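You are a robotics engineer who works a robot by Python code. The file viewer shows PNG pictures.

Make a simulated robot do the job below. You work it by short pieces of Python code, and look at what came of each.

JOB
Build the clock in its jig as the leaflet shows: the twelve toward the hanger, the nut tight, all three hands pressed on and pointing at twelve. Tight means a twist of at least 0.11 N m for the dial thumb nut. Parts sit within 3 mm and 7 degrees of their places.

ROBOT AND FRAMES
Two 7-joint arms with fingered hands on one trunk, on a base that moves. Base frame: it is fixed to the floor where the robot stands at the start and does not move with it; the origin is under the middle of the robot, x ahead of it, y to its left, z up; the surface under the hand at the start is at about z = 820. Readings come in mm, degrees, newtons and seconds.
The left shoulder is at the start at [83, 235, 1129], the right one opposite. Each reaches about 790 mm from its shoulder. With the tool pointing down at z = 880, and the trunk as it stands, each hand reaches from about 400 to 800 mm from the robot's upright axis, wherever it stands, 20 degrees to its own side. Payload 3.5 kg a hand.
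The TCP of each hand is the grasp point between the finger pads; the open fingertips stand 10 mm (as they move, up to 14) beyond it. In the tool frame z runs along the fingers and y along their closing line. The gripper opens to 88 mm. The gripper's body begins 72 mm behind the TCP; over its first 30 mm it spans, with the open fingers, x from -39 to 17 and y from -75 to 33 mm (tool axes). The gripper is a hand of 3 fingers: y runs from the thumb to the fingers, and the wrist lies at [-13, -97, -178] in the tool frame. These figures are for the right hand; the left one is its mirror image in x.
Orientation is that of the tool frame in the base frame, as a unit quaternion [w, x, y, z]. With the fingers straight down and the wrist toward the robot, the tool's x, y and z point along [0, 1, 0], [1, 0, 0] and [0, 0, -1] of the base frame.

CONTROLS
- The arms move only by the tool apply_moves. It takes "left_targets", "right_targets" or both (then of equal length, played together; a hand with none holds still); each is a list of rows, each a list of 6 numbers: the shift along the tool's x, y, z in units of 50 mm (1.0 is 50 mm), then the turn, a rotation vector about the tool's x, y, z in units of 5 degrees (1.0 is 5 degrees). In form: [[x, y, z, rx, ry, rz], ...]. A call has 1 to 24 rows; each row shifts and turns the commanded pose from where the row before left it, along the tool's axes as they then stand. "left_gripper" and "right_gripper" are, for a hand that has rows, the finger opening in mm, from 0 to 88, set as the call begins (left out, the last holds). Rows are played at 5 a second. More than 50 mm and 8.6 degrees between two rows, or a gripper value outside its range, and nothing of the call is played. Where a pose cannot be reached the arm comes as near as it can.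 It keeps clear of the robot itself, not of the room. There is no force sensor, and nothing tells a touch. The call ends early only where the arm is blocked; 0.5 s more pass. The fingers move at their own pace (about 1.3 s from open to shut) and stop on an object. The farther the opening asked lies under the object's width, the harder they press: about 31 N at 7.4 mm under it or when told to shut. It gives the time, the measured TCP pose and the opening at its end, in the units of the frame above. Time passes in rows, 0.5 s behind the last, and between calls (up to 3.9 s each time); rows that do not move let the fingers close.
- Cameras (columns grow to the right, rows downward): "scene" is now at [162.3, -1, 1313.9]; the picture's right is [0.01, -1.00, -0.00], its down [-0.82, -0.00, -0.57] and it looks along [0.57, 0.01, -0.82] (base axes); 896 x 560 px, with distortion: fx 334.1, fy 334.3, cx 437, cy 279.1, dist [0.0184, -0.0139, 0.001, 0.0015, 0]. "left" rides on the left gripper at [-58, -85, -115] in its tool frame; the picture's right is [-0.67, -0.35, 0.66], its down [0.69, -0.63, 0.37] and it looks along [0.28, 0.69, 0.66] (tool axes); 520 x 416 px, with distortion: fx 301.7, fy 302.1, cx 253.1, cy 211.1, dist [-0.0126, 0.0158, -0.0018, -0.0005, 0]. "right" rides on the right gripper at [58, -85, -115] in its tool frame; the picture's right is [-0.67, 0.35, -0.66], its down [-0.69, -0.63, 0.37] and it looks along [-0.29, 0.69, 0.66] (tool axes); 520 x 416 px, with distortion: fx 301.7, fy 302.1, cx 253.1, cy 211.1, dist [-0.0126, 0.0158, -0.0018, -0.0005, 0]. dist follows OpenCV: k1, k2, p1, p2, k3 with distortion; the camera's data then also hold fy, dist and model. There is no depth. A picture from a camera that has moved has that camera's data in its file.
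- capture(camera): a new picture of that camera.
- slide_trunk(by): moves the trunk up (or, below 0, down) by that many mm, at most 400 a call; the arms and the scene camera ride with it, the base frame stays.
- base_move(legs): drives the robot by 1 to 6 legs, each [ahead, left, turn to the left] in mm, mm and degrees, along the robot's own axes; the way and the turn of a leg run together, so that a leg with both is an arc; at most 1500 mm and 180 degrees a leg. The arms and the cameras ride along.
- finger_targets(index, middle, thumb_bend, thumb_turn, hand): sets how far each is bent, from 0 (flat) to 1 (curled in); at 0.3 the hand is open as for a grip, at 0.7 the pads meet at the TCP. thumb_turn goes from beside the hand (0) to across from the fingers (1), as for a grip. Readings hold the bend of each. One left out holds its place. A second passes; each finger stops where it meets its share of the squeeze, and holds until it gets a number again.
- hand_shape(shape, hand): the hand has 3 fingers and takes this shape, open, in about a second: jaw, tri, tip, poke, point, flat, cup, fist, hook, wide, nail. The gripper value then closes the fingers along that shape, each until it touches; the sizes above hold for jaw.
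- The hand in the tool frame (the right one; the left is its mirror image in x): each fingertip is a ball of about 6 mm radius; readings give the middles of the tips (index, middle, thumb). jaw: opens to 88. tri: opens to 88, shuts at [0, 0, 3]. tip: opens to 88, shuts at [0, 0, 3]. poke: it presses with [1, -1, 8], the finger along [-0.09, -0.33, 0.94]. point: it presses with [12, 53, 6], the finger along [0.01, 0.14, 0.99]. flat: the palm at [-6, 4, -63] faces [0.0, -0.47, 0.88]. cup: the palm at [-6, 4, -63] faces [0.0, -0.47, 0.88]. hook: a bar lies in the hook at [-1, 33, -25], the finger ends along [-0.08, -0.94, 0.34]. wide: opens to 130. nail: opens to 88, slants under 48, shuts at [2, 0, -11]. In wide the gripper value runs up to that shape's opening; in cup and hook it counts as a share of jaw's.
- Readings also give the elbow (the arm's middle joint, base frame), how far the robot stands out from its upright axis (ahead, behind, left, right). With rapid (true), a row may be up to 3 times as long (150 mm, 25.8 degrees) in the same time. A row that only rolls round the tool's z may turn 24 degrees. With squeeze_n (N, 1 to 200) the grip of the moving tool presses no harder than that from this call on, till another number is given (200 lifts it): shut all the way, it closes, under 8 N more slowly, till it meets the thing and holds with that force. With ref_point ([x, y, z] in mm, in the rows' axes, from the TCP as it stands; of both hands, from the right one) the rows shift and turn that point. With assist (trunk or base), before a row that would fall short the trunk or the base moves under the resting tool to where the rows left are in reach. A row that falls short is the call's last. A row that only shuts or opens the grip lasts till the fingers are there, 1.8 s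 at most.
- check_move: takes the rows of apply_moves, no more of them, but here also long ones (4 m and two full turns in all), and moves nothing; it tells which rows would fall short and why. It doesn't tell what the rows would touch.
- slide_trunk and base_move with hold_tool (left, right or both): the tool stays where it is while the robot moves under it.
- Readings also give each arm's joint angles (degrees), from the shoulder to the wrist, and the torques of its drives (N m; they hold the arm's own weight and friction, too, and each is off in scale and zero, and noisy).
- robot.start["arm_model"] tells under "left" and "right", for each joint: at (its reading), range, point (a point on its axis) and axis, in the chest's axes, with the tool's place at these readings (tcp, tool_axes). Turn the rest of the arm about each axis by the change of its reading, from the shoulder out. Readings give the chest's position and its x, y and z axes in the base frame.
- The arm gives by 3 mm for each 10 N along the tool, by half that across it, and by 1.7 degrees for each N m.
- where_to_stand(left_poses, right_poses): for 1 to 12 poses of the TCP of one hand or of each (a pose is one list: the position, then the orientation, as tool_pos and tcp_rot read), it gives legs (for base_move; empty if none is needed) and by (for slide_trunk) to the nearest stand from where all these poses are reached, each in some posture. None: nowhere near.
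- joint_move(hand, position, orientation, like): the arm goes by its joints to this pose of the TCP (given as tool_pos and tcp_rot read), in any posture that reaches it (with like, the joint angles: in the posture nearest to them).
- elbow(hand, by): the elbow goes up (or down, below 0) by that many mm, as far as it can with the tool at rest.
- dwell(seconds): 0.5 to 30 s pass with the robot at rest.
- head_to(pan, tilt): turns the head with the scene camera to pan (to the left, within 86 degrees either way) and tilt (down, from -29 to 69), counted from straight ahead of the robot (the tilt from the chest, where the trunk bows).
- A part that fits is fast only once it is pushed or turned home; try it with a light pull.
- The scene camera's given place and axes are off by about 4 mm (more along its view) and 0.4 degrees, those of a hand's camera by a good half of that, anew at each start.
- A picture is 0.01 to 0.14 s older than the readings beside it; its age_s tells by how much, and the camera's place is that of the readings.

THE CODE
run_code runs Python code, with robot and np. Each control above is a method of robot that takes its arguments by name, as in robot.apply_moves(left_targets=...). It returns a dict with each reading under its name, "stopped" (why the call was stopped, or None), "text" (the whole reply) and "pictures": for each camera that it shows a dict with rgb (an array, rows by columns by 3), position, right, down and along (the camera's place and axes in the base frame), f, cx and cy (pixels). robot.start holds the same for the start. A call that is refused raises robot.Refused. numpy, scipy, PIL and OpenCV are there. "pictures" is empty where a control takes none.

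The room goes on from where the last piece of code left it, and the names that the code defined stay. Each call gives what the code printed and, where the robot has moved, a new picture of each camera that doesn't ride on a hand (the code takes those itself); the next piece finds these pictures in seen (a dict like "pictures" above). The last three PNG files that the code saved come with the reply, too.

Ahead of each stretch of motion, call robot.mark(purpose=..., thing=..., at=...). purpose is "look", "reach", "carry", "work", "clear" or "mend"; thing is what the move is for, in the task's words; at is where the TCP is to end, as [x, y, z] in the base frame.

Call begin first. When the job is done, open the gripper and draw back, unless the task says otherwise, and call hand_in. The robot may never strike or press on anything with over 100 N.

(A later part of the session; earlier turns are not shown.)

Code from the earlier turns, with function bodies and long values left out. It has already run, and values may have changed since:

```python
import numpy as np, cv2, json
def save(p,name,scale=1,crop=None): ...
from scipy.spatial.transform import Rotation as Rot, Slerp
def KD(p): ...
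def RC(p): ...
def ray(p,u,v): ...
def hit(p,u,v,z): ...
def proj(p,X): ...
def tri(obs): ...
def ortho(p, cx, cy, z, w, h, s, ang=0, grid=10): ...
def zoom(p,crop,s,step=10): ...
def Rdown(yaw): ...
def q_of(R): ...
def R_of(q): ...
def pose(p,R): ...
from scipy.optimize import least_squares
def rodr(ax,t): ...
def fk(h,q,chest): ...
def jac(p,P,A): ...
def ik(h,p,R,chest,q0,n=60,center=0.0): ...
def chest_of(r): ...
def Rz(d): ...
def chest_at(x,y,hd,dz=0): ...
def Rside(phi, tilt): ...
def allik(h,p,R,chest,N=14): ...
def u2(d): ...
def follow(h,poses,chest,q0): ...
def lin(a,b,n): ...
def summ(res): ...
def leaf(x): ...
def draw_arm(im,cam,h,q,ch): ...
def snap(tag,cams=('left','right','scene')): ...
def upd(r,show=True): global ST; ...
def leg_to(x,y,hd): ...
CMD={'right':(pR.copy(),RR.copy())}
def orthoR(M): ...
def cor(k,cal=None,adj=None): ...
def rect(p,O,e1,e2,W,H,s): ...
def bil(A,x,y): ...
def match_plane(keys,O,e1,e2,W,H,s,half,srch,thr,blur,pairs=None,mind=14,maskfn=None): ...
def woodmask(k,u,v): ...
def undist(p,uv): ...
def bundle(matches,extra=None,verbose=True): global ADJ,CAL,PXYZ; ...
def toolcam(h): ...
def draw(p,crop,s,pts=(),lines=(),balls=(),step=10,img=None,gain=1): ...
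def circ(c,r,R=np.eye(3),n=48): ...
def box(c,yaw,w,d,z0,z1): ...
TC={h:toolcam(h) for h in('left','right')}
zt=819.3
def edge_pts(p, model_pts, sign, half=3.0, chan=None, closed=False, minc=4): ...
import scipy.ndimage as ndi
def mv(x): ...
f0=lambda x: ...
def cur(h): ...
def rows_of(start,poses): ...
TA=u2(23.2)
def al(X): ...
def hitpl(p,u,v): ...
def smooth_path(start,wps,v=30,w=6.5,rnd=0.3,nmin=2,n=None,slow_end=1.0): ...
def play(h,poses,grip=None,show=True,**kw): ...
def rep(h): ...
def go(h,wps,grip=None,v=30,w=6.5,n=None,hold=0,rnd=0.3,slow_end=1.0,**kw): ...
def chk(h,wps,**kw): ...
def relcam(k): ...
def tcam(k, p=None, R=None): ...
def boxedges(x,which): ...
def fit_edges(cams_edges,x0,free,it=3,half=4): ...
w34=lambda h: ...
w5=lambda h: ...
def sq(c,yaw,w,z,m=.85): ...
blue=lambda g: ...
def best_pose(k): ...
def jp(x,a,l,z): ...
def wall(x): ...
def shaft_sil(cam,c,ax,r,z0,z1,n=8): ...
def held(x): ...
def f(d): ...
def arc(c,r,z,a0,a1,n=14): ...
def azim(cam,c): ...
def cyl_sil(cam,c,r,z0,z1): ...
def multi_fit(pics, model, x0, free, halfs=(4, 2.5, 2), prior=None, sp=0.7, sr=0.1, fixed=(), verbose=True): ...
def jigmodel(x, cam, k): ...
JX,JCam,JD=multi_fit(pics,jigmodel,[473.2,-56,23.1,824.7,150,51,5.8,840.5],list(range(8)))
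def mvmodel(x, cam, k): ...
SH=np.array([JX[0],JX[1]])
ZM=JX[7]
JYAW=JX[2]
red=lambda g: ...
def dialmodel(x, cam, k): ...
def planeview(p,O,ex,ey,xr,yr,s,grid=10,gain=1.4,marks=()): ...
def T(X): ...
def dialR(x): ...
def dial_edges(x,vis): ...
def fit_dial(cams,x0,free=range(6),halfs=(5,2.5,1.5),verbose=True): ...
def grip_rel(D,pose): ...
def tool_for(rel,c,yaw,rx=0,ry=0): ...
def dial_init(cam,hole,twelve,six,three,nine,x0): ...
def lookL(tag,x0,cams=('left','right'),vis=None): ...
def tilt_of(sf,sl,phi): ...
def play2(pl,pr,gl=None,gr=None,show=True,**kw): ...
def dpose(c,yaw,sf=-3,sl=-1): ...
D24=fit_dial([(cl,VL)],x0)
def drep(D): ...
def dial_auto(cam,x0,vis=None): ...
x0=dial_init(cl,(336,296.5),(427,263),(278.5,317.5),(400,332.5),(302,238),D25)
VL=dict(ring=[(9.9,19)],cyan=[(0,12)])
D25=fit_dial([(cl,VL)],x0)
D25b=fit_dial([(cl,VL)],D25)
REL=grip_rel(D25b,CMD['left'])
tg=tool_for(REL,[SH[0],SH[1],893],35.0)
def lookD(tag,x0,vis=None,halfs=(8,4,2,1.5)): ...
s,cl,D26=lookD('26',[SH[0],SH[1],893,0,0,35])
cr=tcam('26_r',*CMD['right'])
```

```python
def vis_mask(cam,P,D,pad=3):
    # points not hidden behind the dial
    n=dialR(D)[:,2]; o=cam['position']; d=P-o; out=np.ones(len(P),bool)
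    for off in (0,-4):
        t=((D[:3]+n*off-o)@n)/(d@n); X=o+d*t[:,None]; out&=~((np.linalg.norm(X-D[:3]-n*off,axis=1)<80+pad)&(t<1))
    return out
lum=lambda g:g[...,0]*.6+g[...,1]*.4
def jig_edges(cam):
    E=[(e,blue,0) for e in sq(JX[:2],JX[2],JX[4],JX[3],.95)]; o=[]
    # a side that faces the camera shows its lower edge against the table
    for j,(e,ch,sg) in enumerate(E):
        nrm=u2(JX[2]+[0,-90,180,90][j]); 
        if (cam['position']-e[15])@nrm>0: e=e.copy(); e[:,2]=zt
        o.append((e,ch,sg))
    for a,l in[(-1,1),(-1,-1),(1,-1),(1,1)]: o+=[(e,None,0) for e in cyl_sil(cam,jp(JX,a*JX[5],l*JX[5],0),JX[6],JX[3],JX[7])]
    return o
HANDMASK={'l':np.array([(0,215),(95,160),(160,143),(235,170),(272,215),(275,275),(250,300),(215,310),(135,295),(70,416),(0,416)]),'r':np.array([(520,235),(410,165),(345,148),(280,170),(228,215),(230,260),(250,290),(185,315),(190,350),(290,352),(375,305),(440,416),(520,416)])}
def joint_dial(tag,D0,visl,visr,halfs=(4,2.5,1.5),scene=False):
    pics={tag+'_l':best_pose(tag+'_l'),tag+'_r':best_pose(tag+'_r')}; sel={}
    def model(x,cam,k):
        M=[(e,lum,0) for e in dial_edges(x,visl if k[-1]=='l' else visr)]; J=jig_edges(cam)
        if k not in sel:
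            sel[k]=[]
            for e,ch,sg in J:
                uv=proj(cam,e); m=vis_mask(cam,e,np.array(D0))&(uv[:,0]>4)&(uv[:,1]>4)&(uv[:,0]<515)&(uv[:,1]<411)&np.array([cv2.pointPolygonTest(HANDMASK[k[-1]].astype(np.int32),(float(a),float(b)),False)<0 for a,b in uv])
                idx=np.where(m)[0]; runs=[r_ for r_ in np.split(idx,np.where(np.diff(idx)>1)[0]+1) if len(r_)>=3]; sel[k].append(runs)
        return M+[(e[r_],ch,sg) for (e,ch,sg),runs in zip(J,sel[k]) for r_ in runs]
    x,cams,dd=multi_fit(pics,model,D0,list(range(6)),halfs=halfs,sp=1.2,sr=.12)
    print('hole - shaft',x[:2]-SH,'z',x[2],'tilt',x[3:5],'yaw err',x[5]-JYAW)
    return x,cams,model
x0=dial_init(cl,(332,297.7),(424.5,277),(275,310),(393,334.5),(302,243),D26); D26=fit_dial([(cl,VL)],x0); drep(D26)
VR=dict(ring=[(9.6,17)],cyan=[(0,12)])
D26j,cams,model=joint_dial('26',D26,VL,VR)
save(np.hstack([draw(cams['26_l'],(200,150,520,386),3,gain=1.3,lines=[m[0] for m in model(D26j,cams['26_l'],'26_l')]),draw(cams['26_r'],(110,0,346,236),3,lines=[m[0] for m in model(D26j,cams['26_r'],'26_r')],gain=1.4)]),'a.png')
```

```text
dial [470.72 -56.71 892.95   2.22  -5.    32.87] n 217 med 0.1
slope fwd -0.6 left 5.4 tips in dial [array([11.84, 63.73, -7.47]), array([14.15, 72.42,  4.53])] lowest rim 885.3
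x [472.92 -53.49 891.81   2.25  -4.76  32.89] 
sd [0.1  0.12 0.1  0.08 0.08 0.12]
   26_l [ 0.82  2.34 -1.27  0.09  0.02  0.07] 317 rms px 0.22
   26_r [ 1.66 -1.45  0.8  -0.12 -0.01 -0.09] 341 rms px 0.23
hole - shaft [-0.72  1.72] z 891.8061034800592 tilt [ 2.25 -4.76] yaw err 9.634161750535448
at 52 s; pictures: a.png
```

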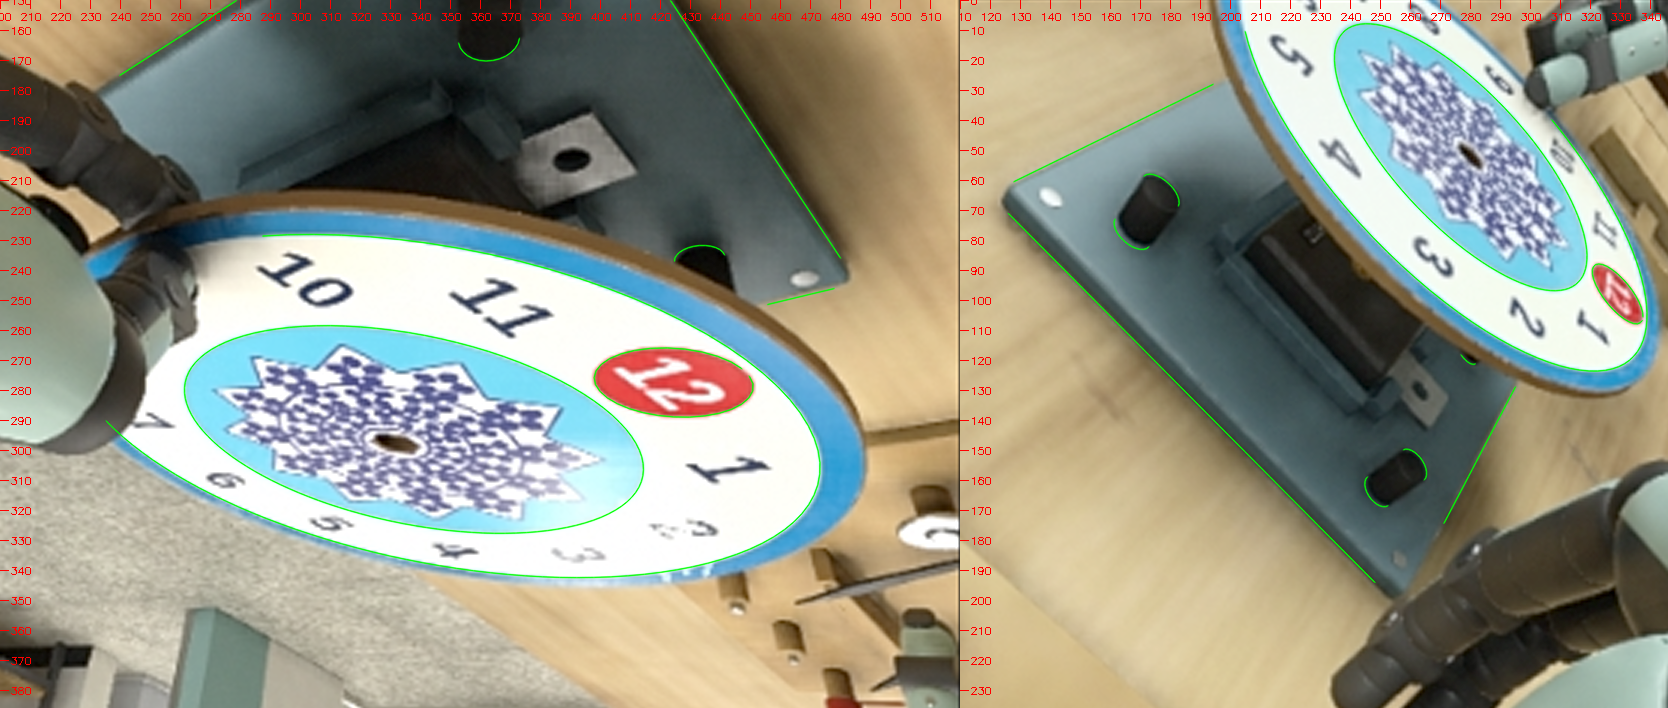

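```python
p,R=CMD['left']; d=np.r_[SH-D26j[:2],0]
go('left',[(p+d+[0,0,-6],R),(p+d+[0,0,-30],R)],v=5)
x0=D26.copy(); x0[:3]+=d+[0,0,-30]
s,cl,D27=lookD('27',x0,halfs=(5,3,2,1.5))
x0=D26j.copy(); x0[:3]+=d+[0,0,-30]; x0[3:]=D27[3:]
D27j,cams,model=joint_dial('27',x0,VL,VR)
def shaftlines(cam): return [np.array([[*SH,ZM+z] for z in(0,35.1)])]
ul=proj(cams['27_l'],D27j[:3]).astype(int); ur=proj(cams['27_r'],D27j[:3]).astype(int)
save(np.hstack([draw(cams['27_l'],(ul[0]-30,ul[1]-30,ul[0]+30,ul[1]+30),10,pts=[[*SH,ZM+35.1],D27j[:3]]),draw(cams['27_r'],(ur[0]-20,ur[1]-20,ur[0]+20,ur[1]+20),15,pts=[[*SH,ZM+35.1],D27j[:3]])]),'a.png')
```

```text
t 53.8 left tcp [452.3   2.7 877.3] err [0.02 0.45 1.2 ] rot err [-0.03  0.16  0.1 ] w 0.1 
   tips [[-5.4, 19.6, 5.2], [8.9, -5.0, -48.3], [-0.1, 12.5, -6.9]] bend [0.57, 1.0, 0.78, 1.0] 
   q [72.8, 23.9, -56.2, 76.3, 122.5, -83.5, -170.3] tq [10.96, 2.45, 3.34, 2.22, 0.25, 0.65, -0.16] elbow [219.8, 330.1, 1008.3]
dial [471.4  -58.31 863.     2.31  -5.11  32.89] n 204 med 0.1
slope fwd -0.7 left 5.6 tips in dial [array([11.8 , 63.6 , -7.56]), array([14.15, 72.3 ,  4.43])] lowest rim 855.2
x [473.33 -55.03 860.62   1.99  -4.57  33.54] 
sd [0.1  0.13 0.12 0.1  0.09 0.17]
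   27_l [-0.28  1.2  -2.38  0.35 -0.18  0.06] 203 rms px 0.37
   27_r [ 1.22  0.04  0.14 -0.28  0.05  0.12] 299 rms px 0.22
hole - shaft [-0.31  0.18] z 860.6157311527027 tilt [ 1.99 -4.57] yaw err 10.282664590050857
at 54 s; pictures: scene, a.png
```

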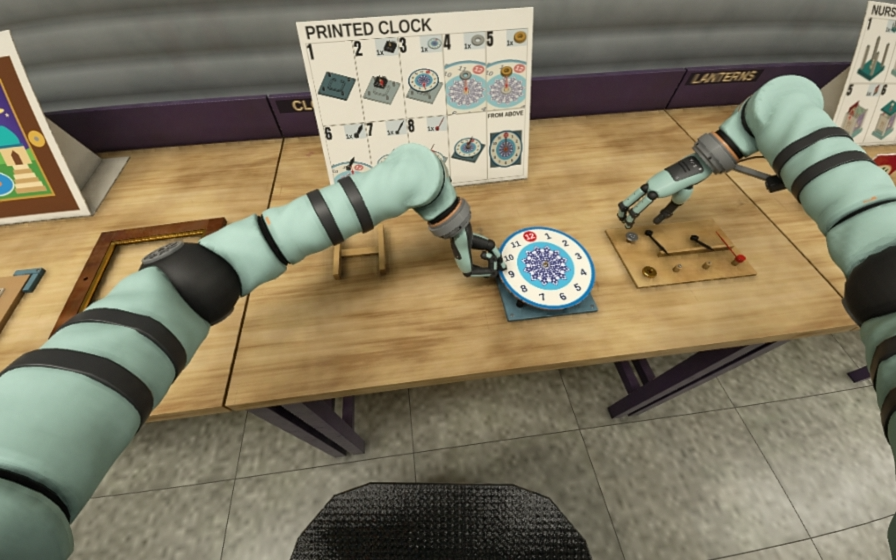

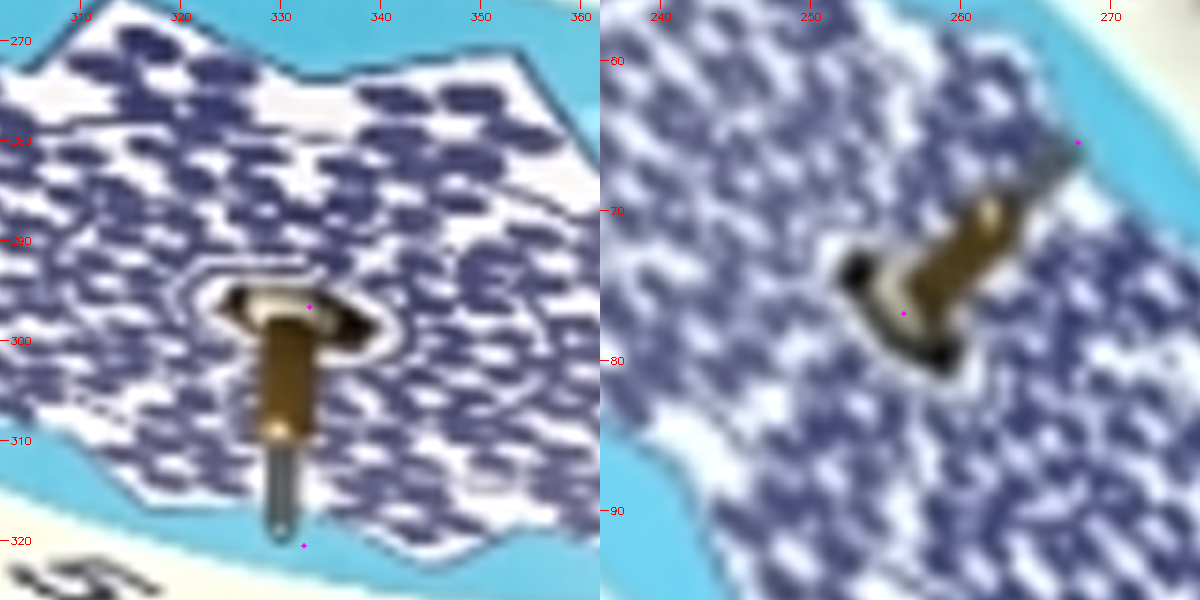

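```python
p,R=CMD['left']; SHL=D27[:3]-0.4*TA   # shaft axis in the left arm's commanded frame
def about(pose,c,ang,dz=0,shift=0): 
    return c+Rz(ang)@(pose[0]-c)+[0,0,dz]+shift,Rz(ang)@pose[1]
for ang in (-3,-5,-7,-9.6):
    t=about((p,R),D27[:3],ang,-16,-0.4*TA); print(ang,robot.check_move(left_targets=rows_of(CMD['left'],smooth_path(CMD['left'],[t],n=6)))['text'].split('\n')[0])
    print('   ',follow('left',[t],chest_of(ST),ST['left_joint angles'])[0])
```

```text
-3 every row is in reach
    (array([  60.71,    7.15,  -28.47,   69.27,  108.88, -112.58, -166.08]), np.float64(2.1081096127592883e-06), np.float64(5.922128493855752), np.float64(0.4111466169991981), array([198.6 , 266.08, 940.16]))
-5 every row is in reach
    (array([  61.68,    6.01,  -26.99,   66.51,  109.61, -115.11, -167.83]), np.float64(1.3651278032289429e-06), np.float64(4.166569645535134), np.float64(0.3981898614861397), array([202.2 , 260.14, 943.83]))
-7 every row is in reach
    (array([  62.78,    4.88,  -25.53,   63.6 ,  110.23, -117.55, -169.63]), np.float64(7.917043385527012e-07), np.float64(2.371246424754787), np.float64(0.3826886136178895), array([206.02, 254.18, 948.16]))
-9.6 every row is in reach
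    (array([  64.13,    2.76,  -22.35,   59.53,  110.12, -121.67, -171.  ]), np.float64(0.012470808228647216), np.float64(1.0), np.float64(0.3587123139532955), array([210.54, 243.52, 953.44]))
at 54 s; pictures: scene
```

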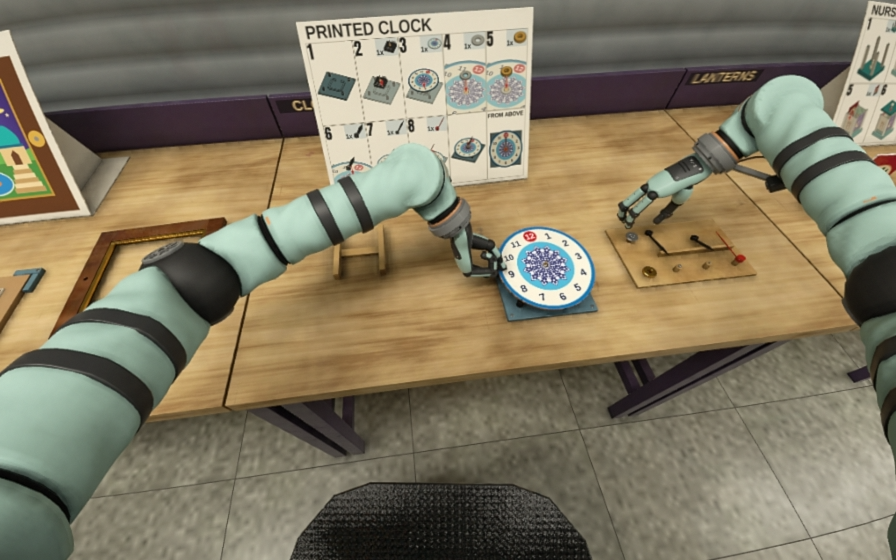

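```python
t1=about((p,R),D27[:3],-4,-3.5,-0.4*TA); t2=about((p,R),D27[:3],-4,-11.5,-0.4*TA)
go('left',[t1,t2],v=2.5,w=1.3)
def predD(D,old,new):
    rel=grip_rel(D,old); Rr=new[1]@rel[1]; x=least_squares(lambda y:(dialR([0,0,0,*y])-Rr).ravel(),D[3:]).x; return np.r_[new[0]+new[1]@rel[0],x]
s,cl,D28=lookD('28',predD(D27,(p,R),CMD['left']),halfs=(5,3,2,1.5)); cr=tcam('28_r',*CMD['right'])
x0=D28.copy(); x0[:3]=[SH[0]-1.5,SH[1]+1,850]; D28r=fit_dial([(cr,dict(ring=[(9.8,19.5)],cyan=[(0,12)]))],x0,halfs=(5,3,2,1.5))
ul=proj(cl,D28[:3]).astype(int); ur=proj(cr,D28r[:3]).astype(int)
save(np.hstack([draw(cl,(ul[0]-30,ul[1]-20,ul[0]+30,ul[1]+40),10,pts=[D28[:3]]),draw(cr,(ur[0]-15,ur[1]-25,ur[0]+25,ur[1]+15),15,pts=[D28r[:3]])]),'a.png')
```

```text
t 55.9 left tcp [456.9   3.  865. ] err [ 0.71 -0.28  0.4 ] rot err [-0.05  0.07 -0.3 ] w 0.1 
   tips [[-5.8, 18.1, 5.6], [8.9, -5.0, -48.3], [-0.1, 12.5, -6.9]] bend [0.57, 1.0, 0.78, 1.0] 
   q [68.5, 17.5, -46.6, 70.2, 119.8, -95.9, -172.1] tq [11.33, 1.16, 2.83, 2.62, 0.4, 0.62, -0.27] elbow [213.3, 308.6, 982.6]
dial [471.89 -58.13 852.1    1.47  -4.85  29.62] n 202 med 0.1
slope fwd -0.3 left 5.1 tips in dial [array([12.66, 62.61, -6.87]), array([14.08, 72.24,  4.33])] lowest rim 845.0
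dial [473.43 -55.41 851.72   1.46  -4.5   29.6 ] n 225 med 0.1
at 56 s; pictures: scene, a.png
```

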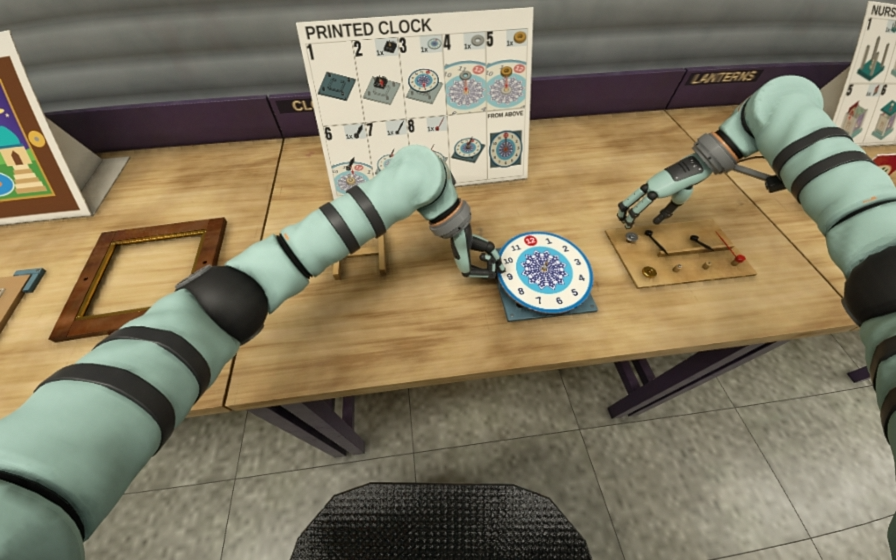

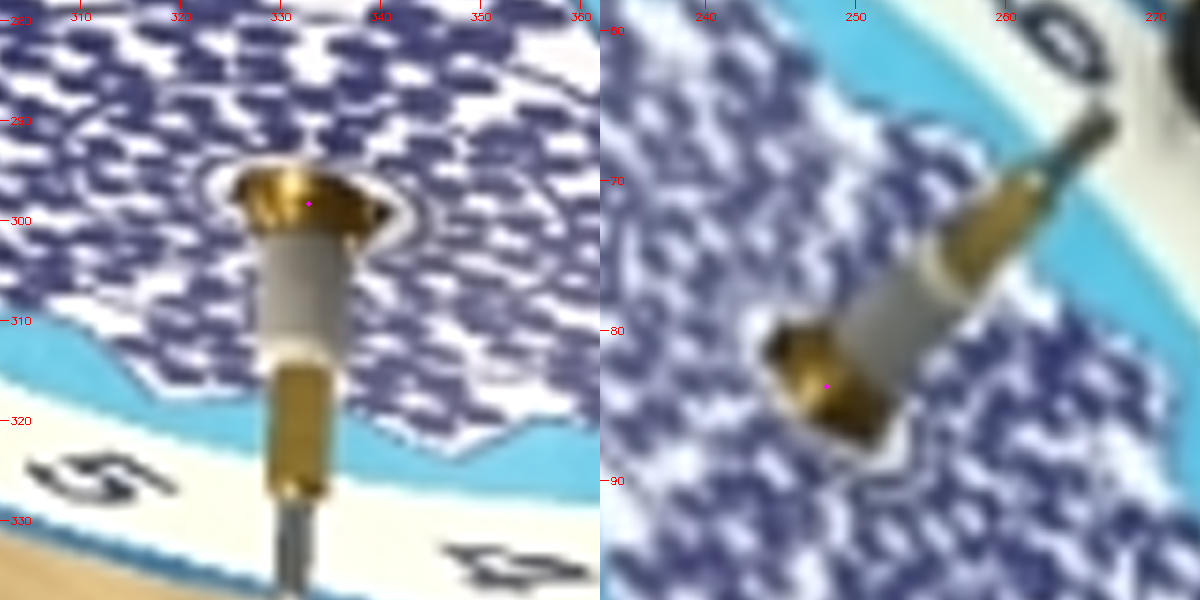

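```python
p,R=CMD['left']; c=D28[:3]-0.3*TA; piv=D28[:3]+dialR(D28)@[13,66,-2]
def swing(ang,dz,rot=0):
    pv=c+Rz(ang)@(piv-c)+[0,0,dz]; return pv+Rz(rot)@(p-piv),Rz(rot)@R
go('left',[swing(-3.5,-1,.7),swing(-6.8,-2.5,1.5),swing(-6.8,-5,1.5)],v=2.2)
x0=D28.copy(); x0[5]-=6.3; x0[2]-=4; x0[3:5]*=.5
s,cl,D29=lookD('29',x0,halfs=(8,5,3,2,1.5)); cr=tcam('29_r',*CMD['right'])
x0=D29.copy(); x0[:3]+=D28r[:3]-D28[:3]; D29r=fit_dial([(cr,dict(ring=[(9.8,19.5)],cyan=[(0,12)]))],x0,halfs=(5,3,2,1.5))
save(np.hstack([draw(cl,(180,150,520,386),3,gain=1.3,lines=dial_edges(D29,VL)),draw(cr,(110,0,346,236),3,lines=dial_edges(D29r,VL),gain=1.4)]),'a.png')
```

```text
t 57.9 left tcp [463.5   6.  859.1] err [-0.47  0.56 -0.5 ] rot err [ 0.2  -0.24 -0.18] w 0.1 
   tips [[-5.8, 18.1, 5.6], [8.9, -5.0, -48.3], [-0.1, 12.5, -6.9]] bend [0.57, 1.0, 0.78, 1.0] 
   q [67.1, 15.3, -43.1, 68.0, 116.8, -97.9, -172.1] tq [11.18, 1.0, 2.6, 3.0, 0.23, 0.65, -0.21] elbow [213.2, 299.3, 975.7]
dial [473.58 -57.79 848.41  -0.98  -0.88  24.69] n 197 med 0.1
slope fwd 1.2 left 0.6 tips in dial [array([14.06, 62.57, -7.  ]), array([13.49, 72.16,  4.3 ])] lowest rim 846.6
dial [475.13 -54.76 848.31  -0.84  -0.91  24.36] n 225 med 0.1
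at 58 s; pictures: scene, a.png
```

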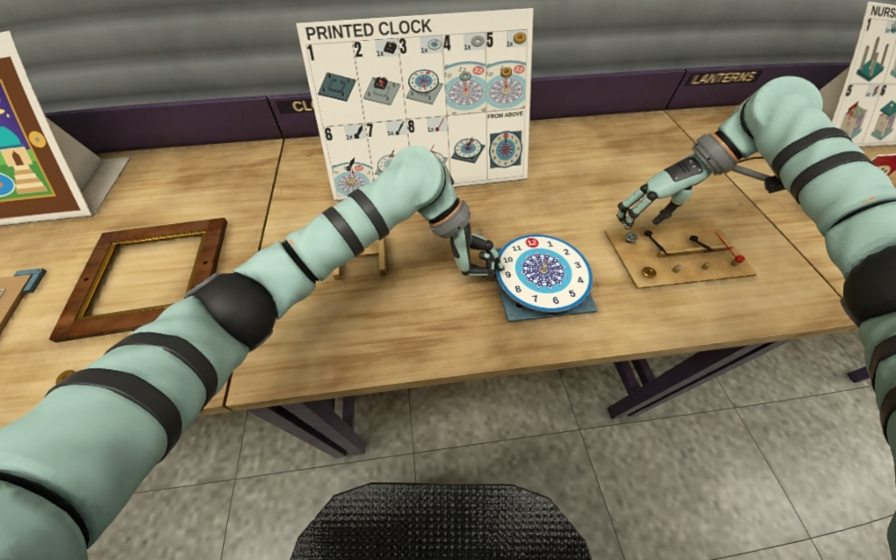

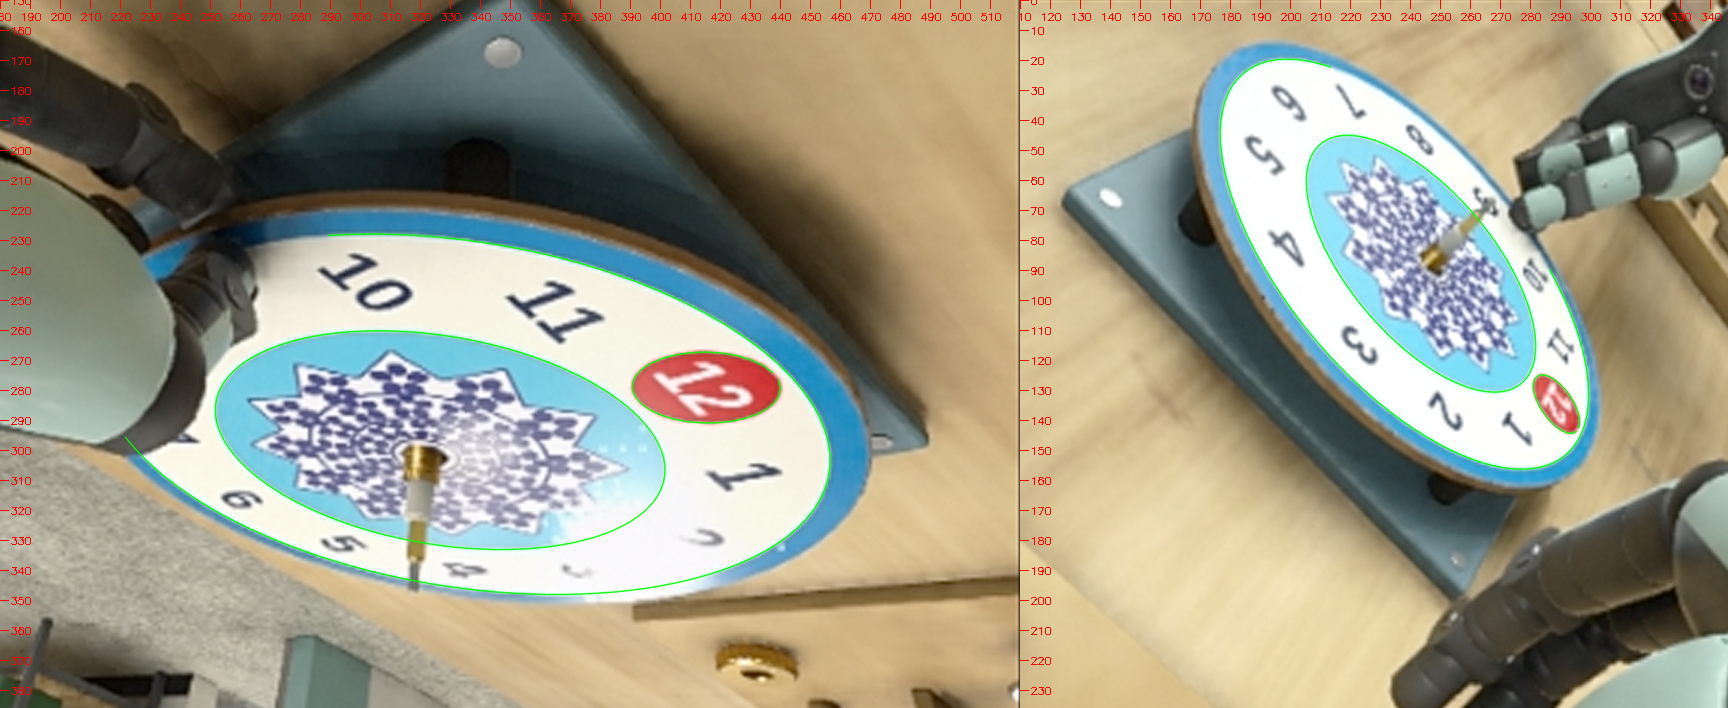

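```python
p,R=CMD['left']
go('left',[(p+[0,0,-2.0]-0.3*TA,R)],n=2,show=False)
robot.mark(purpose='clear',thing='dial',at=[450,45,870])
r=upd(robot.finger_targets(index=0.535,thumb_bend=0.66,hand='left'),False); rep('left')
x0=D29.copy(); x0[2]-=2.5; x0[3:5]=0
s,cl,D30=lookD('30',x0,halfs=(8,5,3,2,1.5)); cr=tcam('30_r',*CMD['right'])
x0=D30.copy(); x0[:3]+=D29r[:3]-D29[:3]; D30r=fit_dial([(cr,dict(ring=[(9.8,19.5)],cyan=[(0,12)]))],x0,halfs=(5,3,2,1.5))
save(np.hstack([draw(cl,(180,150,520,386),3,gain=1.3,lines=dial_edges(D30,VL)),draw(cr,(110,0,346,236),3,lines=dial_edges(D30r,VL),gain=1.4)]),'a.png')
```

```text
t 59.6 left tcp [464.    4.9 858.7] err [ 0.31 -0.43  1.1 ] rot err [ 0.18 -0.09 -0.16] w 12.7 
   tips [[-6.9, 21.8, 4.8], [8.2, -5.7, -49.1], [-1.1, -4.4, 0.3]] bend [0.54, 1.0, 0.65, 1.0] 
   q [66.9, 15.3, -43.1, 67.9, 116.7, -97.7, -172.2] tq [10.09, 1.2, 2.06, 2.76, -0.12, 0.33, -0.19] elbow [213.8, 298.1, 975.1]
dial [473.73 -58.25 846.98  -0.04   0.06  24.56] n 182 med 0.1
slope fwd 0.0 left -0.1 tips in dial [array([ 13.24,  64.94, -12.17]), array([20.12, 60.21, 13.73])] lowest rim 846.9
dial [475.22 -55.08 846.88   0.04   0.14  24.36] n 224 med 0.1
at 60 s; pictures: scene, a.png
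```

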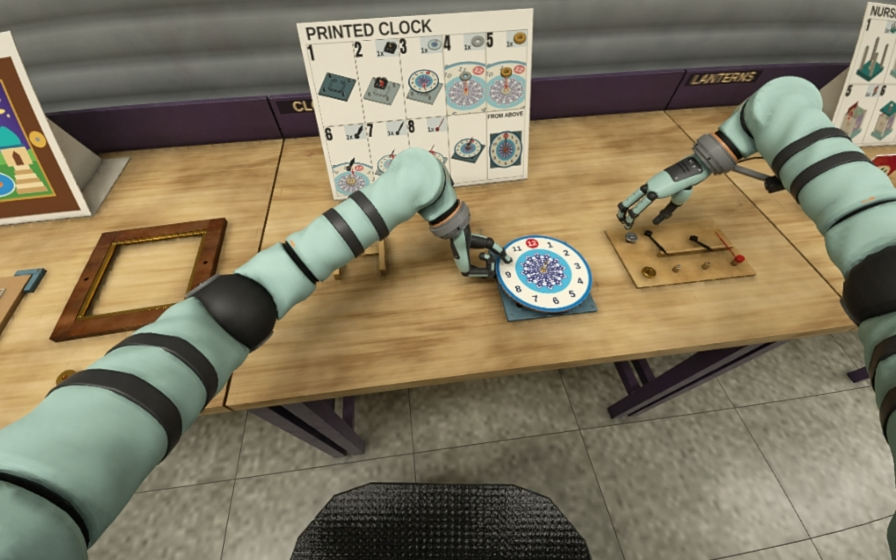

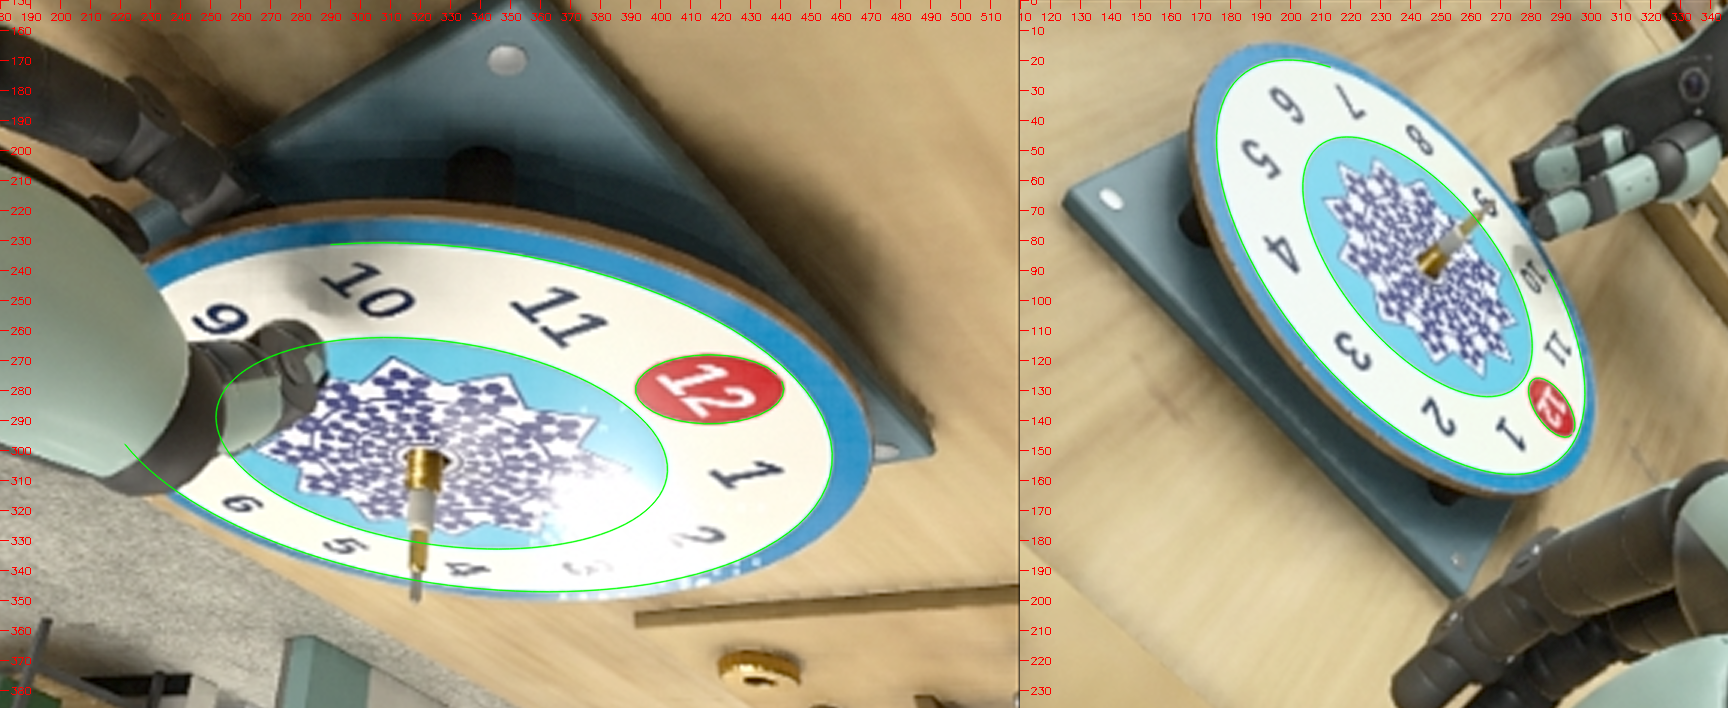

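```python
tg=np.array([*SH,868.]); C=chest_of(ST)
for az,phi,alp,dist,zc in [(180,0,10,215,980),(180,-8,10,215,980),(185,0,10,210,978),(175,-10,10,210,978),(190,5,10,210,978)]:
    R=Rside(phi,alp); cp=np.array([*SH,zc])+dist*u2(az); p=cp-R@TC['left']['position']; c=tcam('30_l',p,R)
    res=follow('left',[(p,R)],C,[90,40,-88,115,85,-100,-60])[0]; P=fk('left',res[0],C)[2]
    print(az,phi,'tcp',p,'r',np.linalg.norm(p[:2]-SH).round(),'px',proj(c,tg),'q',res[0].round(),round(res[2]),'wrist',P[5].round(),'elbow',P[3].round())
R=Rside(0,10); cp=np.array([*SH,980])+212*u2(182); pv=cp-R@TC['left']['position']; VIEW=(pv,R)
p0,R0=CMD['left']
wl=[(p0+24*u2(103)+[0,0,1],R0),(p0+45*u2(112)+[0,0,25],Slerp([0,1],Rot.from_matrix([R0,R]))(.15).as_matrix()),(np.array([385,15,897.]),Slerp([0,1],Rot.from_matrix([R0,R]))(.6).as_matrix()),VIEW]
pl=smooth_path(CMD['left'],[wl[0]],v=7)+smooth_path(wl[0],wl[1:],v=25,w=6.5); print(len(pl))
print(robot.check_move(left_targets=rows_of(CMD['left'],pl[:24]))['text'])
for p,R in pl: print((p+R@[-6,45,-25]).round(),np.linalg.norm((p+R@[-6,22,5])[:2]-SH).round(),end=' | ')
```

```text
180 0 tcp [ 357.75 -111.36  875.53] r 129.0 px [438.14 265.54] q [ 100.   -6.  -92.   94.   75. -107.  -32.] 17 wrist [ 200. -124. 1002.] elbow [ 251.  145. 1090.]
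180 -8 tcp [ 348.98 -124.61  875.53] r 143.0 px [476.16 234.9 ] q [  98.   -5.  -91.   97.   70. -104.  -40.] 18 wrist [ 191. -115. 1002.] elbow [ 251.  155. 1079.]
185 0 tcp [ 363.55 -129.66  873.53] r 133.0 px [461.  246.4] q [ 100.  -10.  -91.   88.   74. -106.  -35.] 13 wrist [ 205. -142. 1000.] elbow [ 245.  130. 1083.]
175 -10 tcp [ 352.3  -109.41  873.53] r 133.0 px [461.  246.4] q [  95.   -1.  -91.  101.   67. -104.  -42.] 22 wrist [ 194.  -94. 1000.] elbow [ 255.  177. 1072.]
190 5 tcp [ 370.46 -138.97  873.53] r 133.0 px [461.  246.4] q [ 101.  -14.  -91.   81.   77. -107.  -33.] 9 wrist [ 214. -165. 1000.] elbow [ 237.  108. 1085.]
22
every row is in reach
left fingertips at the last pose, as now bent (base frame): [[362.0, -112.0, 853.0], [313.0, -127.0, 890.0], [361.0, -118.0, 880.0]]
[438.  38. 825.] 65.0 | [437.  43. 825.] 70.0 | [435.  49. 825.] 76.0 | [434.  54. 826.] 81.0 | [433.  58. 826.] 86.0 | [433.  60. 826.] 87.0 | [430.  62. 830.] 90.0 | [424.  70. 841.] 100.0 | [415.  72. 850.] 107.0 | [403.  66. 852.] 106.0 | [392.  58. 854.] 106.0 | [380.  51. 856.] 107.0 | [369.  44. 858.] 109.0 | [358.  36. 860.] 113.0 | [350.  22. 860.] 111.0 | [346.  -0. 856.] 104.0 | [342. -23. 852.] 100.0 | [338. -45. 848.] 101.0 | [335. -68. 844.] 106.0 | [332. -90. 840.] 114.0 | [ 329. -107.  837.] 123.0 | [ 328. -113.  836.] 126.0 |
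at 60 s; pictures: scene
```

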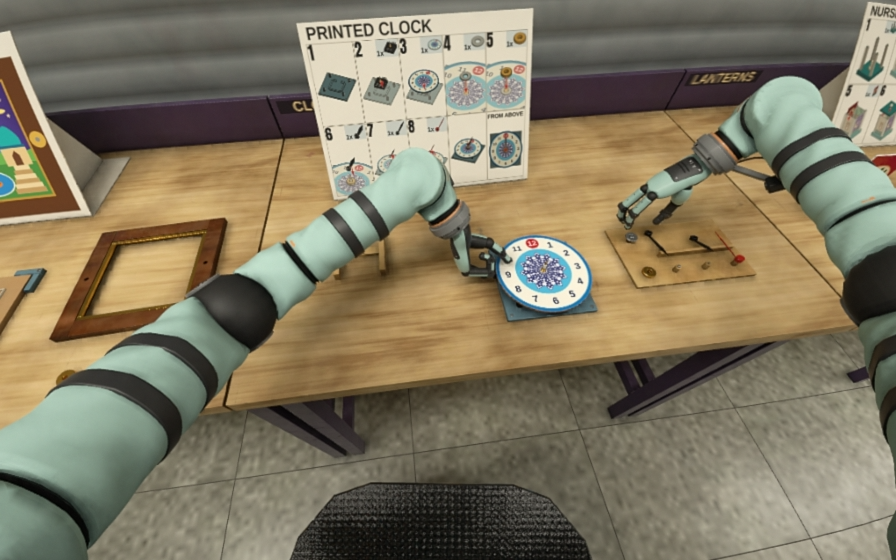

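```python
for nm,P0,bl in [('min',[630,-242,832],-157),('hour',[637.5,-321.5,832],-147)]:
    for yend in (113,125,135):
        y0=yend-(JYAW-bl); pth=[(p,Rdown(y)) for p,y in zip(lin([*SH,880],P0,12),np.linspace(yend,y0,12))]
        res=follow('right',pth,C,[58,55,-42,91,129,-92,-32]); print(nm,yend,round(y0),summ(res),res[0][0].round(),res[-1][0].round(),res[-1][4].round())
for az,phi in [(188,0),(195,5),(195,12)]:
    R=Rside(phi,10); cp=np.array([*SH,980])+210*u2(az); p=cp-R@TC['left']['position']; c=tcam('30_l',p,R)
    res=follow('left',[(p,R)],C,[90,40,-88,115,85,-100,-60])[0]; P=fk('left',res[0],C)[2]
    print(az,phi,'tcp',p,'r',np.linalg.norm(p[:2]-SH).round(),'px',proj(c,tg),'q',res[0].round(),round(res[2]),'wrist',P[5].round(),'elbow',P[3].round())
for az,yaw in [(190,-10),(200,0),(200,15),(210,15)]:
    R=Rdown(yaw); cp=np.array([*SH,975])+185*u2(az); p=cp-R@TC['left']['position']; c=tcam('30_l',p,R)
    o=allik('left',p,R,C,10); 
    print('down',az,yaw,'tcp',p,'r',np.linalg.norm(p[:2]-SH).round(),'px',proj(c,tg),[(a[0].round(),round(a[1])) for a in o])
```

```text
min 113 -67 (e0 m22 s0.39 z1010) [ 57.  52. -37.  90. 129. -97. -29.] [  62.   48.  -44.   69.   76. -127.  150.] [ 348. -327. 1017.]
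min 125 -55 (e0 m27 s0.39 z1005) [  61.   50.  -40.   85.  136. -105.  -37.] [  57.   50.  -39.   76.   69. -120.  135.] [ 336. -344. 1005.]
min 135 -45 (e0 m21 s0.39 z1003) [  65.   49.  -44.   80.  143. -111.  -44.] [  54.   52.  -38.   80.   65. -113.  124.] [ 328. -361. 1004.]
hour 113 -57 (e0 m35 s0.38 z1010) [ 57.  52. -37.  90. 129. -97. -29.] [  53.   57.  -35.   73.   66. -111.  126.] [ 320. -381. 1014.]
hour 125 -45 (e0 m27 s0.38 z1009) [  61.   50.  -40.   85.  136. -105.  -37.] [  49.   59.  -33.   77.   63. -102.  112.] [ 308. -399. 1012.]
hour 135 -35 (e0 m21 s0.38 z1009) [  65.   49.  -44.   80.  143. -111.  -44.] [ 46.  61. -31.  80.  62. -94. 100.] [ 298. -411. 1012.]
188 0 tcp [ 364.8  -140.59  875.53] r 138.0 px [472.79 232.36] q [ 101.  -11.  -91.   86.   75. -105.  -36.] 12 wrist [ 207. -153. 1002.] elbow [ 242.  120. 1085.]
195 5 tcp [ 374.43 -156.86  875.53] r 142.0 px [482.39 223.89] q [ 102.  -17.  -90.   75.   77. -105.  -36.] 6 wrist [ 218. -183. 1002.] elbow [ 229.   91. 1085.]
195 12 tcp [ 379.42 -143.88  875.53] r 129.0 px [449.24 251.99] q [ 103.  -18.  -90.   72.   82. -108.  -31.] 5 wrist [ 227. -189. 1002.] elbow [ 226.   85. 1088.]
down 190 -10 tcp [385.57 -46.92 859.25] r 88.0 px [204.68 170.66] [(array([  81.,   13.,  -73.,  100.,   67., -102.,  108.]), 36)]
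down 200 0 tcp [385.46 -62.34 859.25] r 88.0 px [204.68 170.66] [(array([  89.,    9.,  -79.,   95.,   73., -105.,  124.]), 32), (array([ 123.,    6., -109.,   95., -135.,   67.,  -83.]), 29)]
down 200 15 tcp [368.01 -42.08 859.25] r 106.0 px [244.55 111.35] [(array([ 125.,    5., -110.,   98., -132.,   77.,  -73.]), 28), (array([ 100.,    9.,  -89.,   98.,   85., -109.,  149.]), 23), (array([  62.,   -3.,  -58.,   97.,   65., -145.,  134.]), 19)]
down 210 15 tcp [381.64 -71.3  859.25] r 93.0 px [216.86 150.65] [(array([  90.,    2.,  -79.,   89.,   81., -119.,  144.]), 25), (array([  73.,   -4.,  -64.,   89.,  149.,  135., -144.]), 15)]
at 60 s; pictures: none, as the robot has not moved
```

```python
R=Rside(-1,10); cp=np.array([*SH,981])+212*u2(180); pv=cp-R@TC['left']['position']; VIEW=(pv,R); print(pv)
sl=Slerp([0,1],Rot.from_matrix([R0,R]))
wl=[(p0+26*u2(103)+[0,0,1.2],R0),(p0+47*u2(112)+[0,0,25],sl(.15).as_matrix()),(np.array([380,18,897.]),sl(.6).as_matrix()),VIEW]
pl=smooth_path(CMD['left'],[wl[0]],v=8,slow_end=.3)+smooth_path(wl[0],wl[1:],v=25,w=6.5); print(len(pl))
robot.mark(purpose='clear',thing='dial',at=[float(a) for a in pv])
play('left',pl)
s=snap('31'); cl=tcam('31_l',*CMD['left']); cr=tcam('31_r',*CMD['right'])
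save(s['left'],'l.png',2); save(s['right'],'r.png',2)
```

```text
[ 359.76 -113.08  876.53]
22
t 64.5 left tcp [ 358.2 -112.9  876. ] err [-1.56  0.18 -0.53] rot err [0.21 0.03 0.12] w 21.0 
   tips [[-5.1, 25.4, 2.9], [8.2, -5.7, -49.1], [-2.0, -10.8, 2.5]] bend [0.53, 1.0, 0.66, 1.0] 
   q [68.3, -10.1, -74.4, 94.5, 56.4, -129.5, -49.8] tq [7.06, -2.29, 2.55, 3.05, -0.44, -0.15, -0.24] elbow [201.7, 159.5, 954.5]
at 64 s; pictures: scene, l.png, r.png
```

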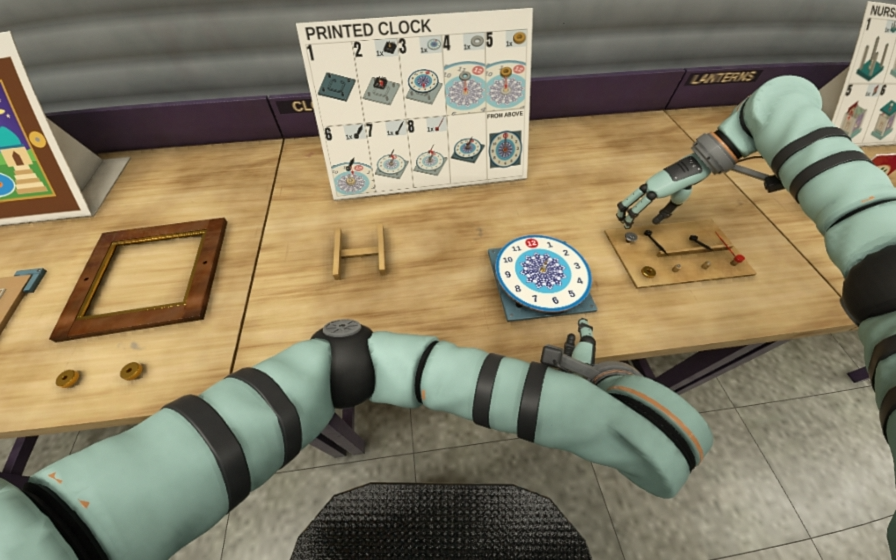

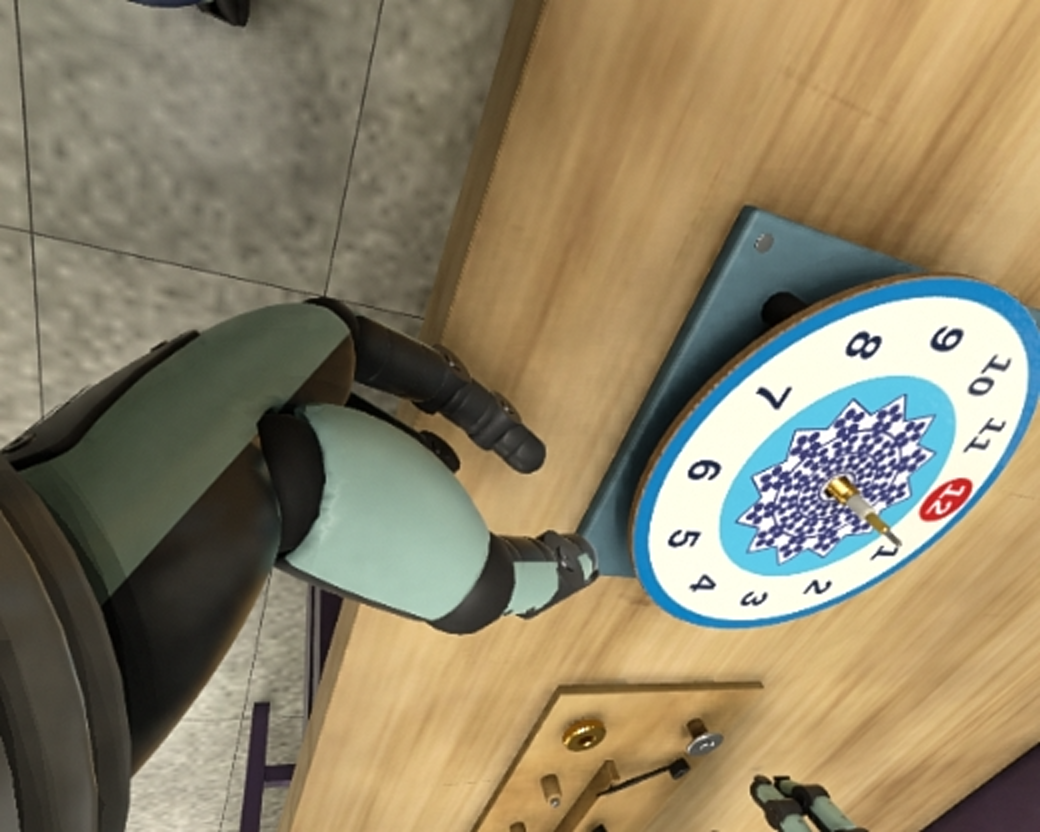

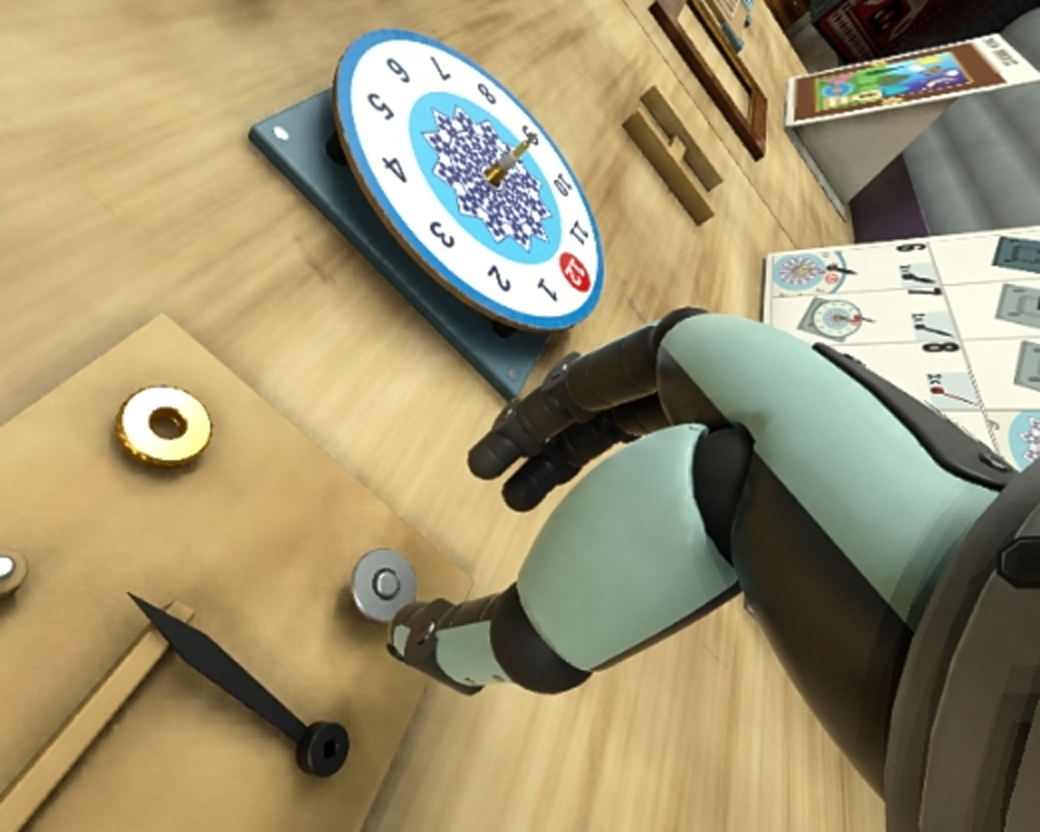

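```python
VLv=dict(ring=[(0,12)],cyan=[(0,12)]); VRv=dict(ring=[(0,12)],cyan=[(0,12)])
Dl=fit_dial([(cl,VLv)],[474,-56,846,0,0,24.5],halfs=(8,4,2,1.5)); Dr=fit_dial([(cr,VRv)],D30r)
HANDMASK['l']=np.array([(0,215),(95,160),(160,143),(235,170),(280,215),(305,275),(290,305),(230,325),(135,295),(70,416),(0,416)])
DJ,cams,model=joint_dial('31',(Dl+Dr)/2,VLv,VRv)
cl,cr=cams['31_l'],cams['31_r']
ul=proj(cl,[*SH,860]).astype(int); ur=proj(cr,[*SH,860]).astype(int)
save(np.hstack([draw(cl,(ul[0]-25,ul[1]-25,ul[0]+25,ul[1]+25),14,step=5),draw(cr,(ur[0]-20,ur[1]-20,ur[0]+20,ur[1]+20),17.5,step=5)]),'a.png')
save(np.hstack([draw(cl,(270,340,370,416),7),draw(cr,(165,262,225,319),9.34)]),'b.png')
save(np.hstack([draw(cr,(50,180,115,245),8),draw(cr,(55,285,185,395),4.73,gain=2)]),'c.png')
```

```text
dial [475.49 -57.54 847.44  -0.16  -0.05  24.19] n 246 med 0.1
dial [475.06 -55.24 846.86   0.02   0.12  24.32] n 245 med 0.1
x [474.17 -55.92 845.57   0.02   0.11  24.38] 
sd [0.1  0.1  0.12 0.09 0.08 0.14]
   31_l [ 0.15  1.55 -1.08 -0.04  0.09  0.01] 303 rms px 0.16
   31_r [ 0.7  -0.51 -0.32 -0.05 -0.04  0.01] 313 rms px 0.2
hole - shaft [ 0.53 -0.71] z 845.5673469173971 tilt [0.02 0.11] yaw err 1.1182105521234291
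at 64 s; pictures: a.png, b.png, c.png
```

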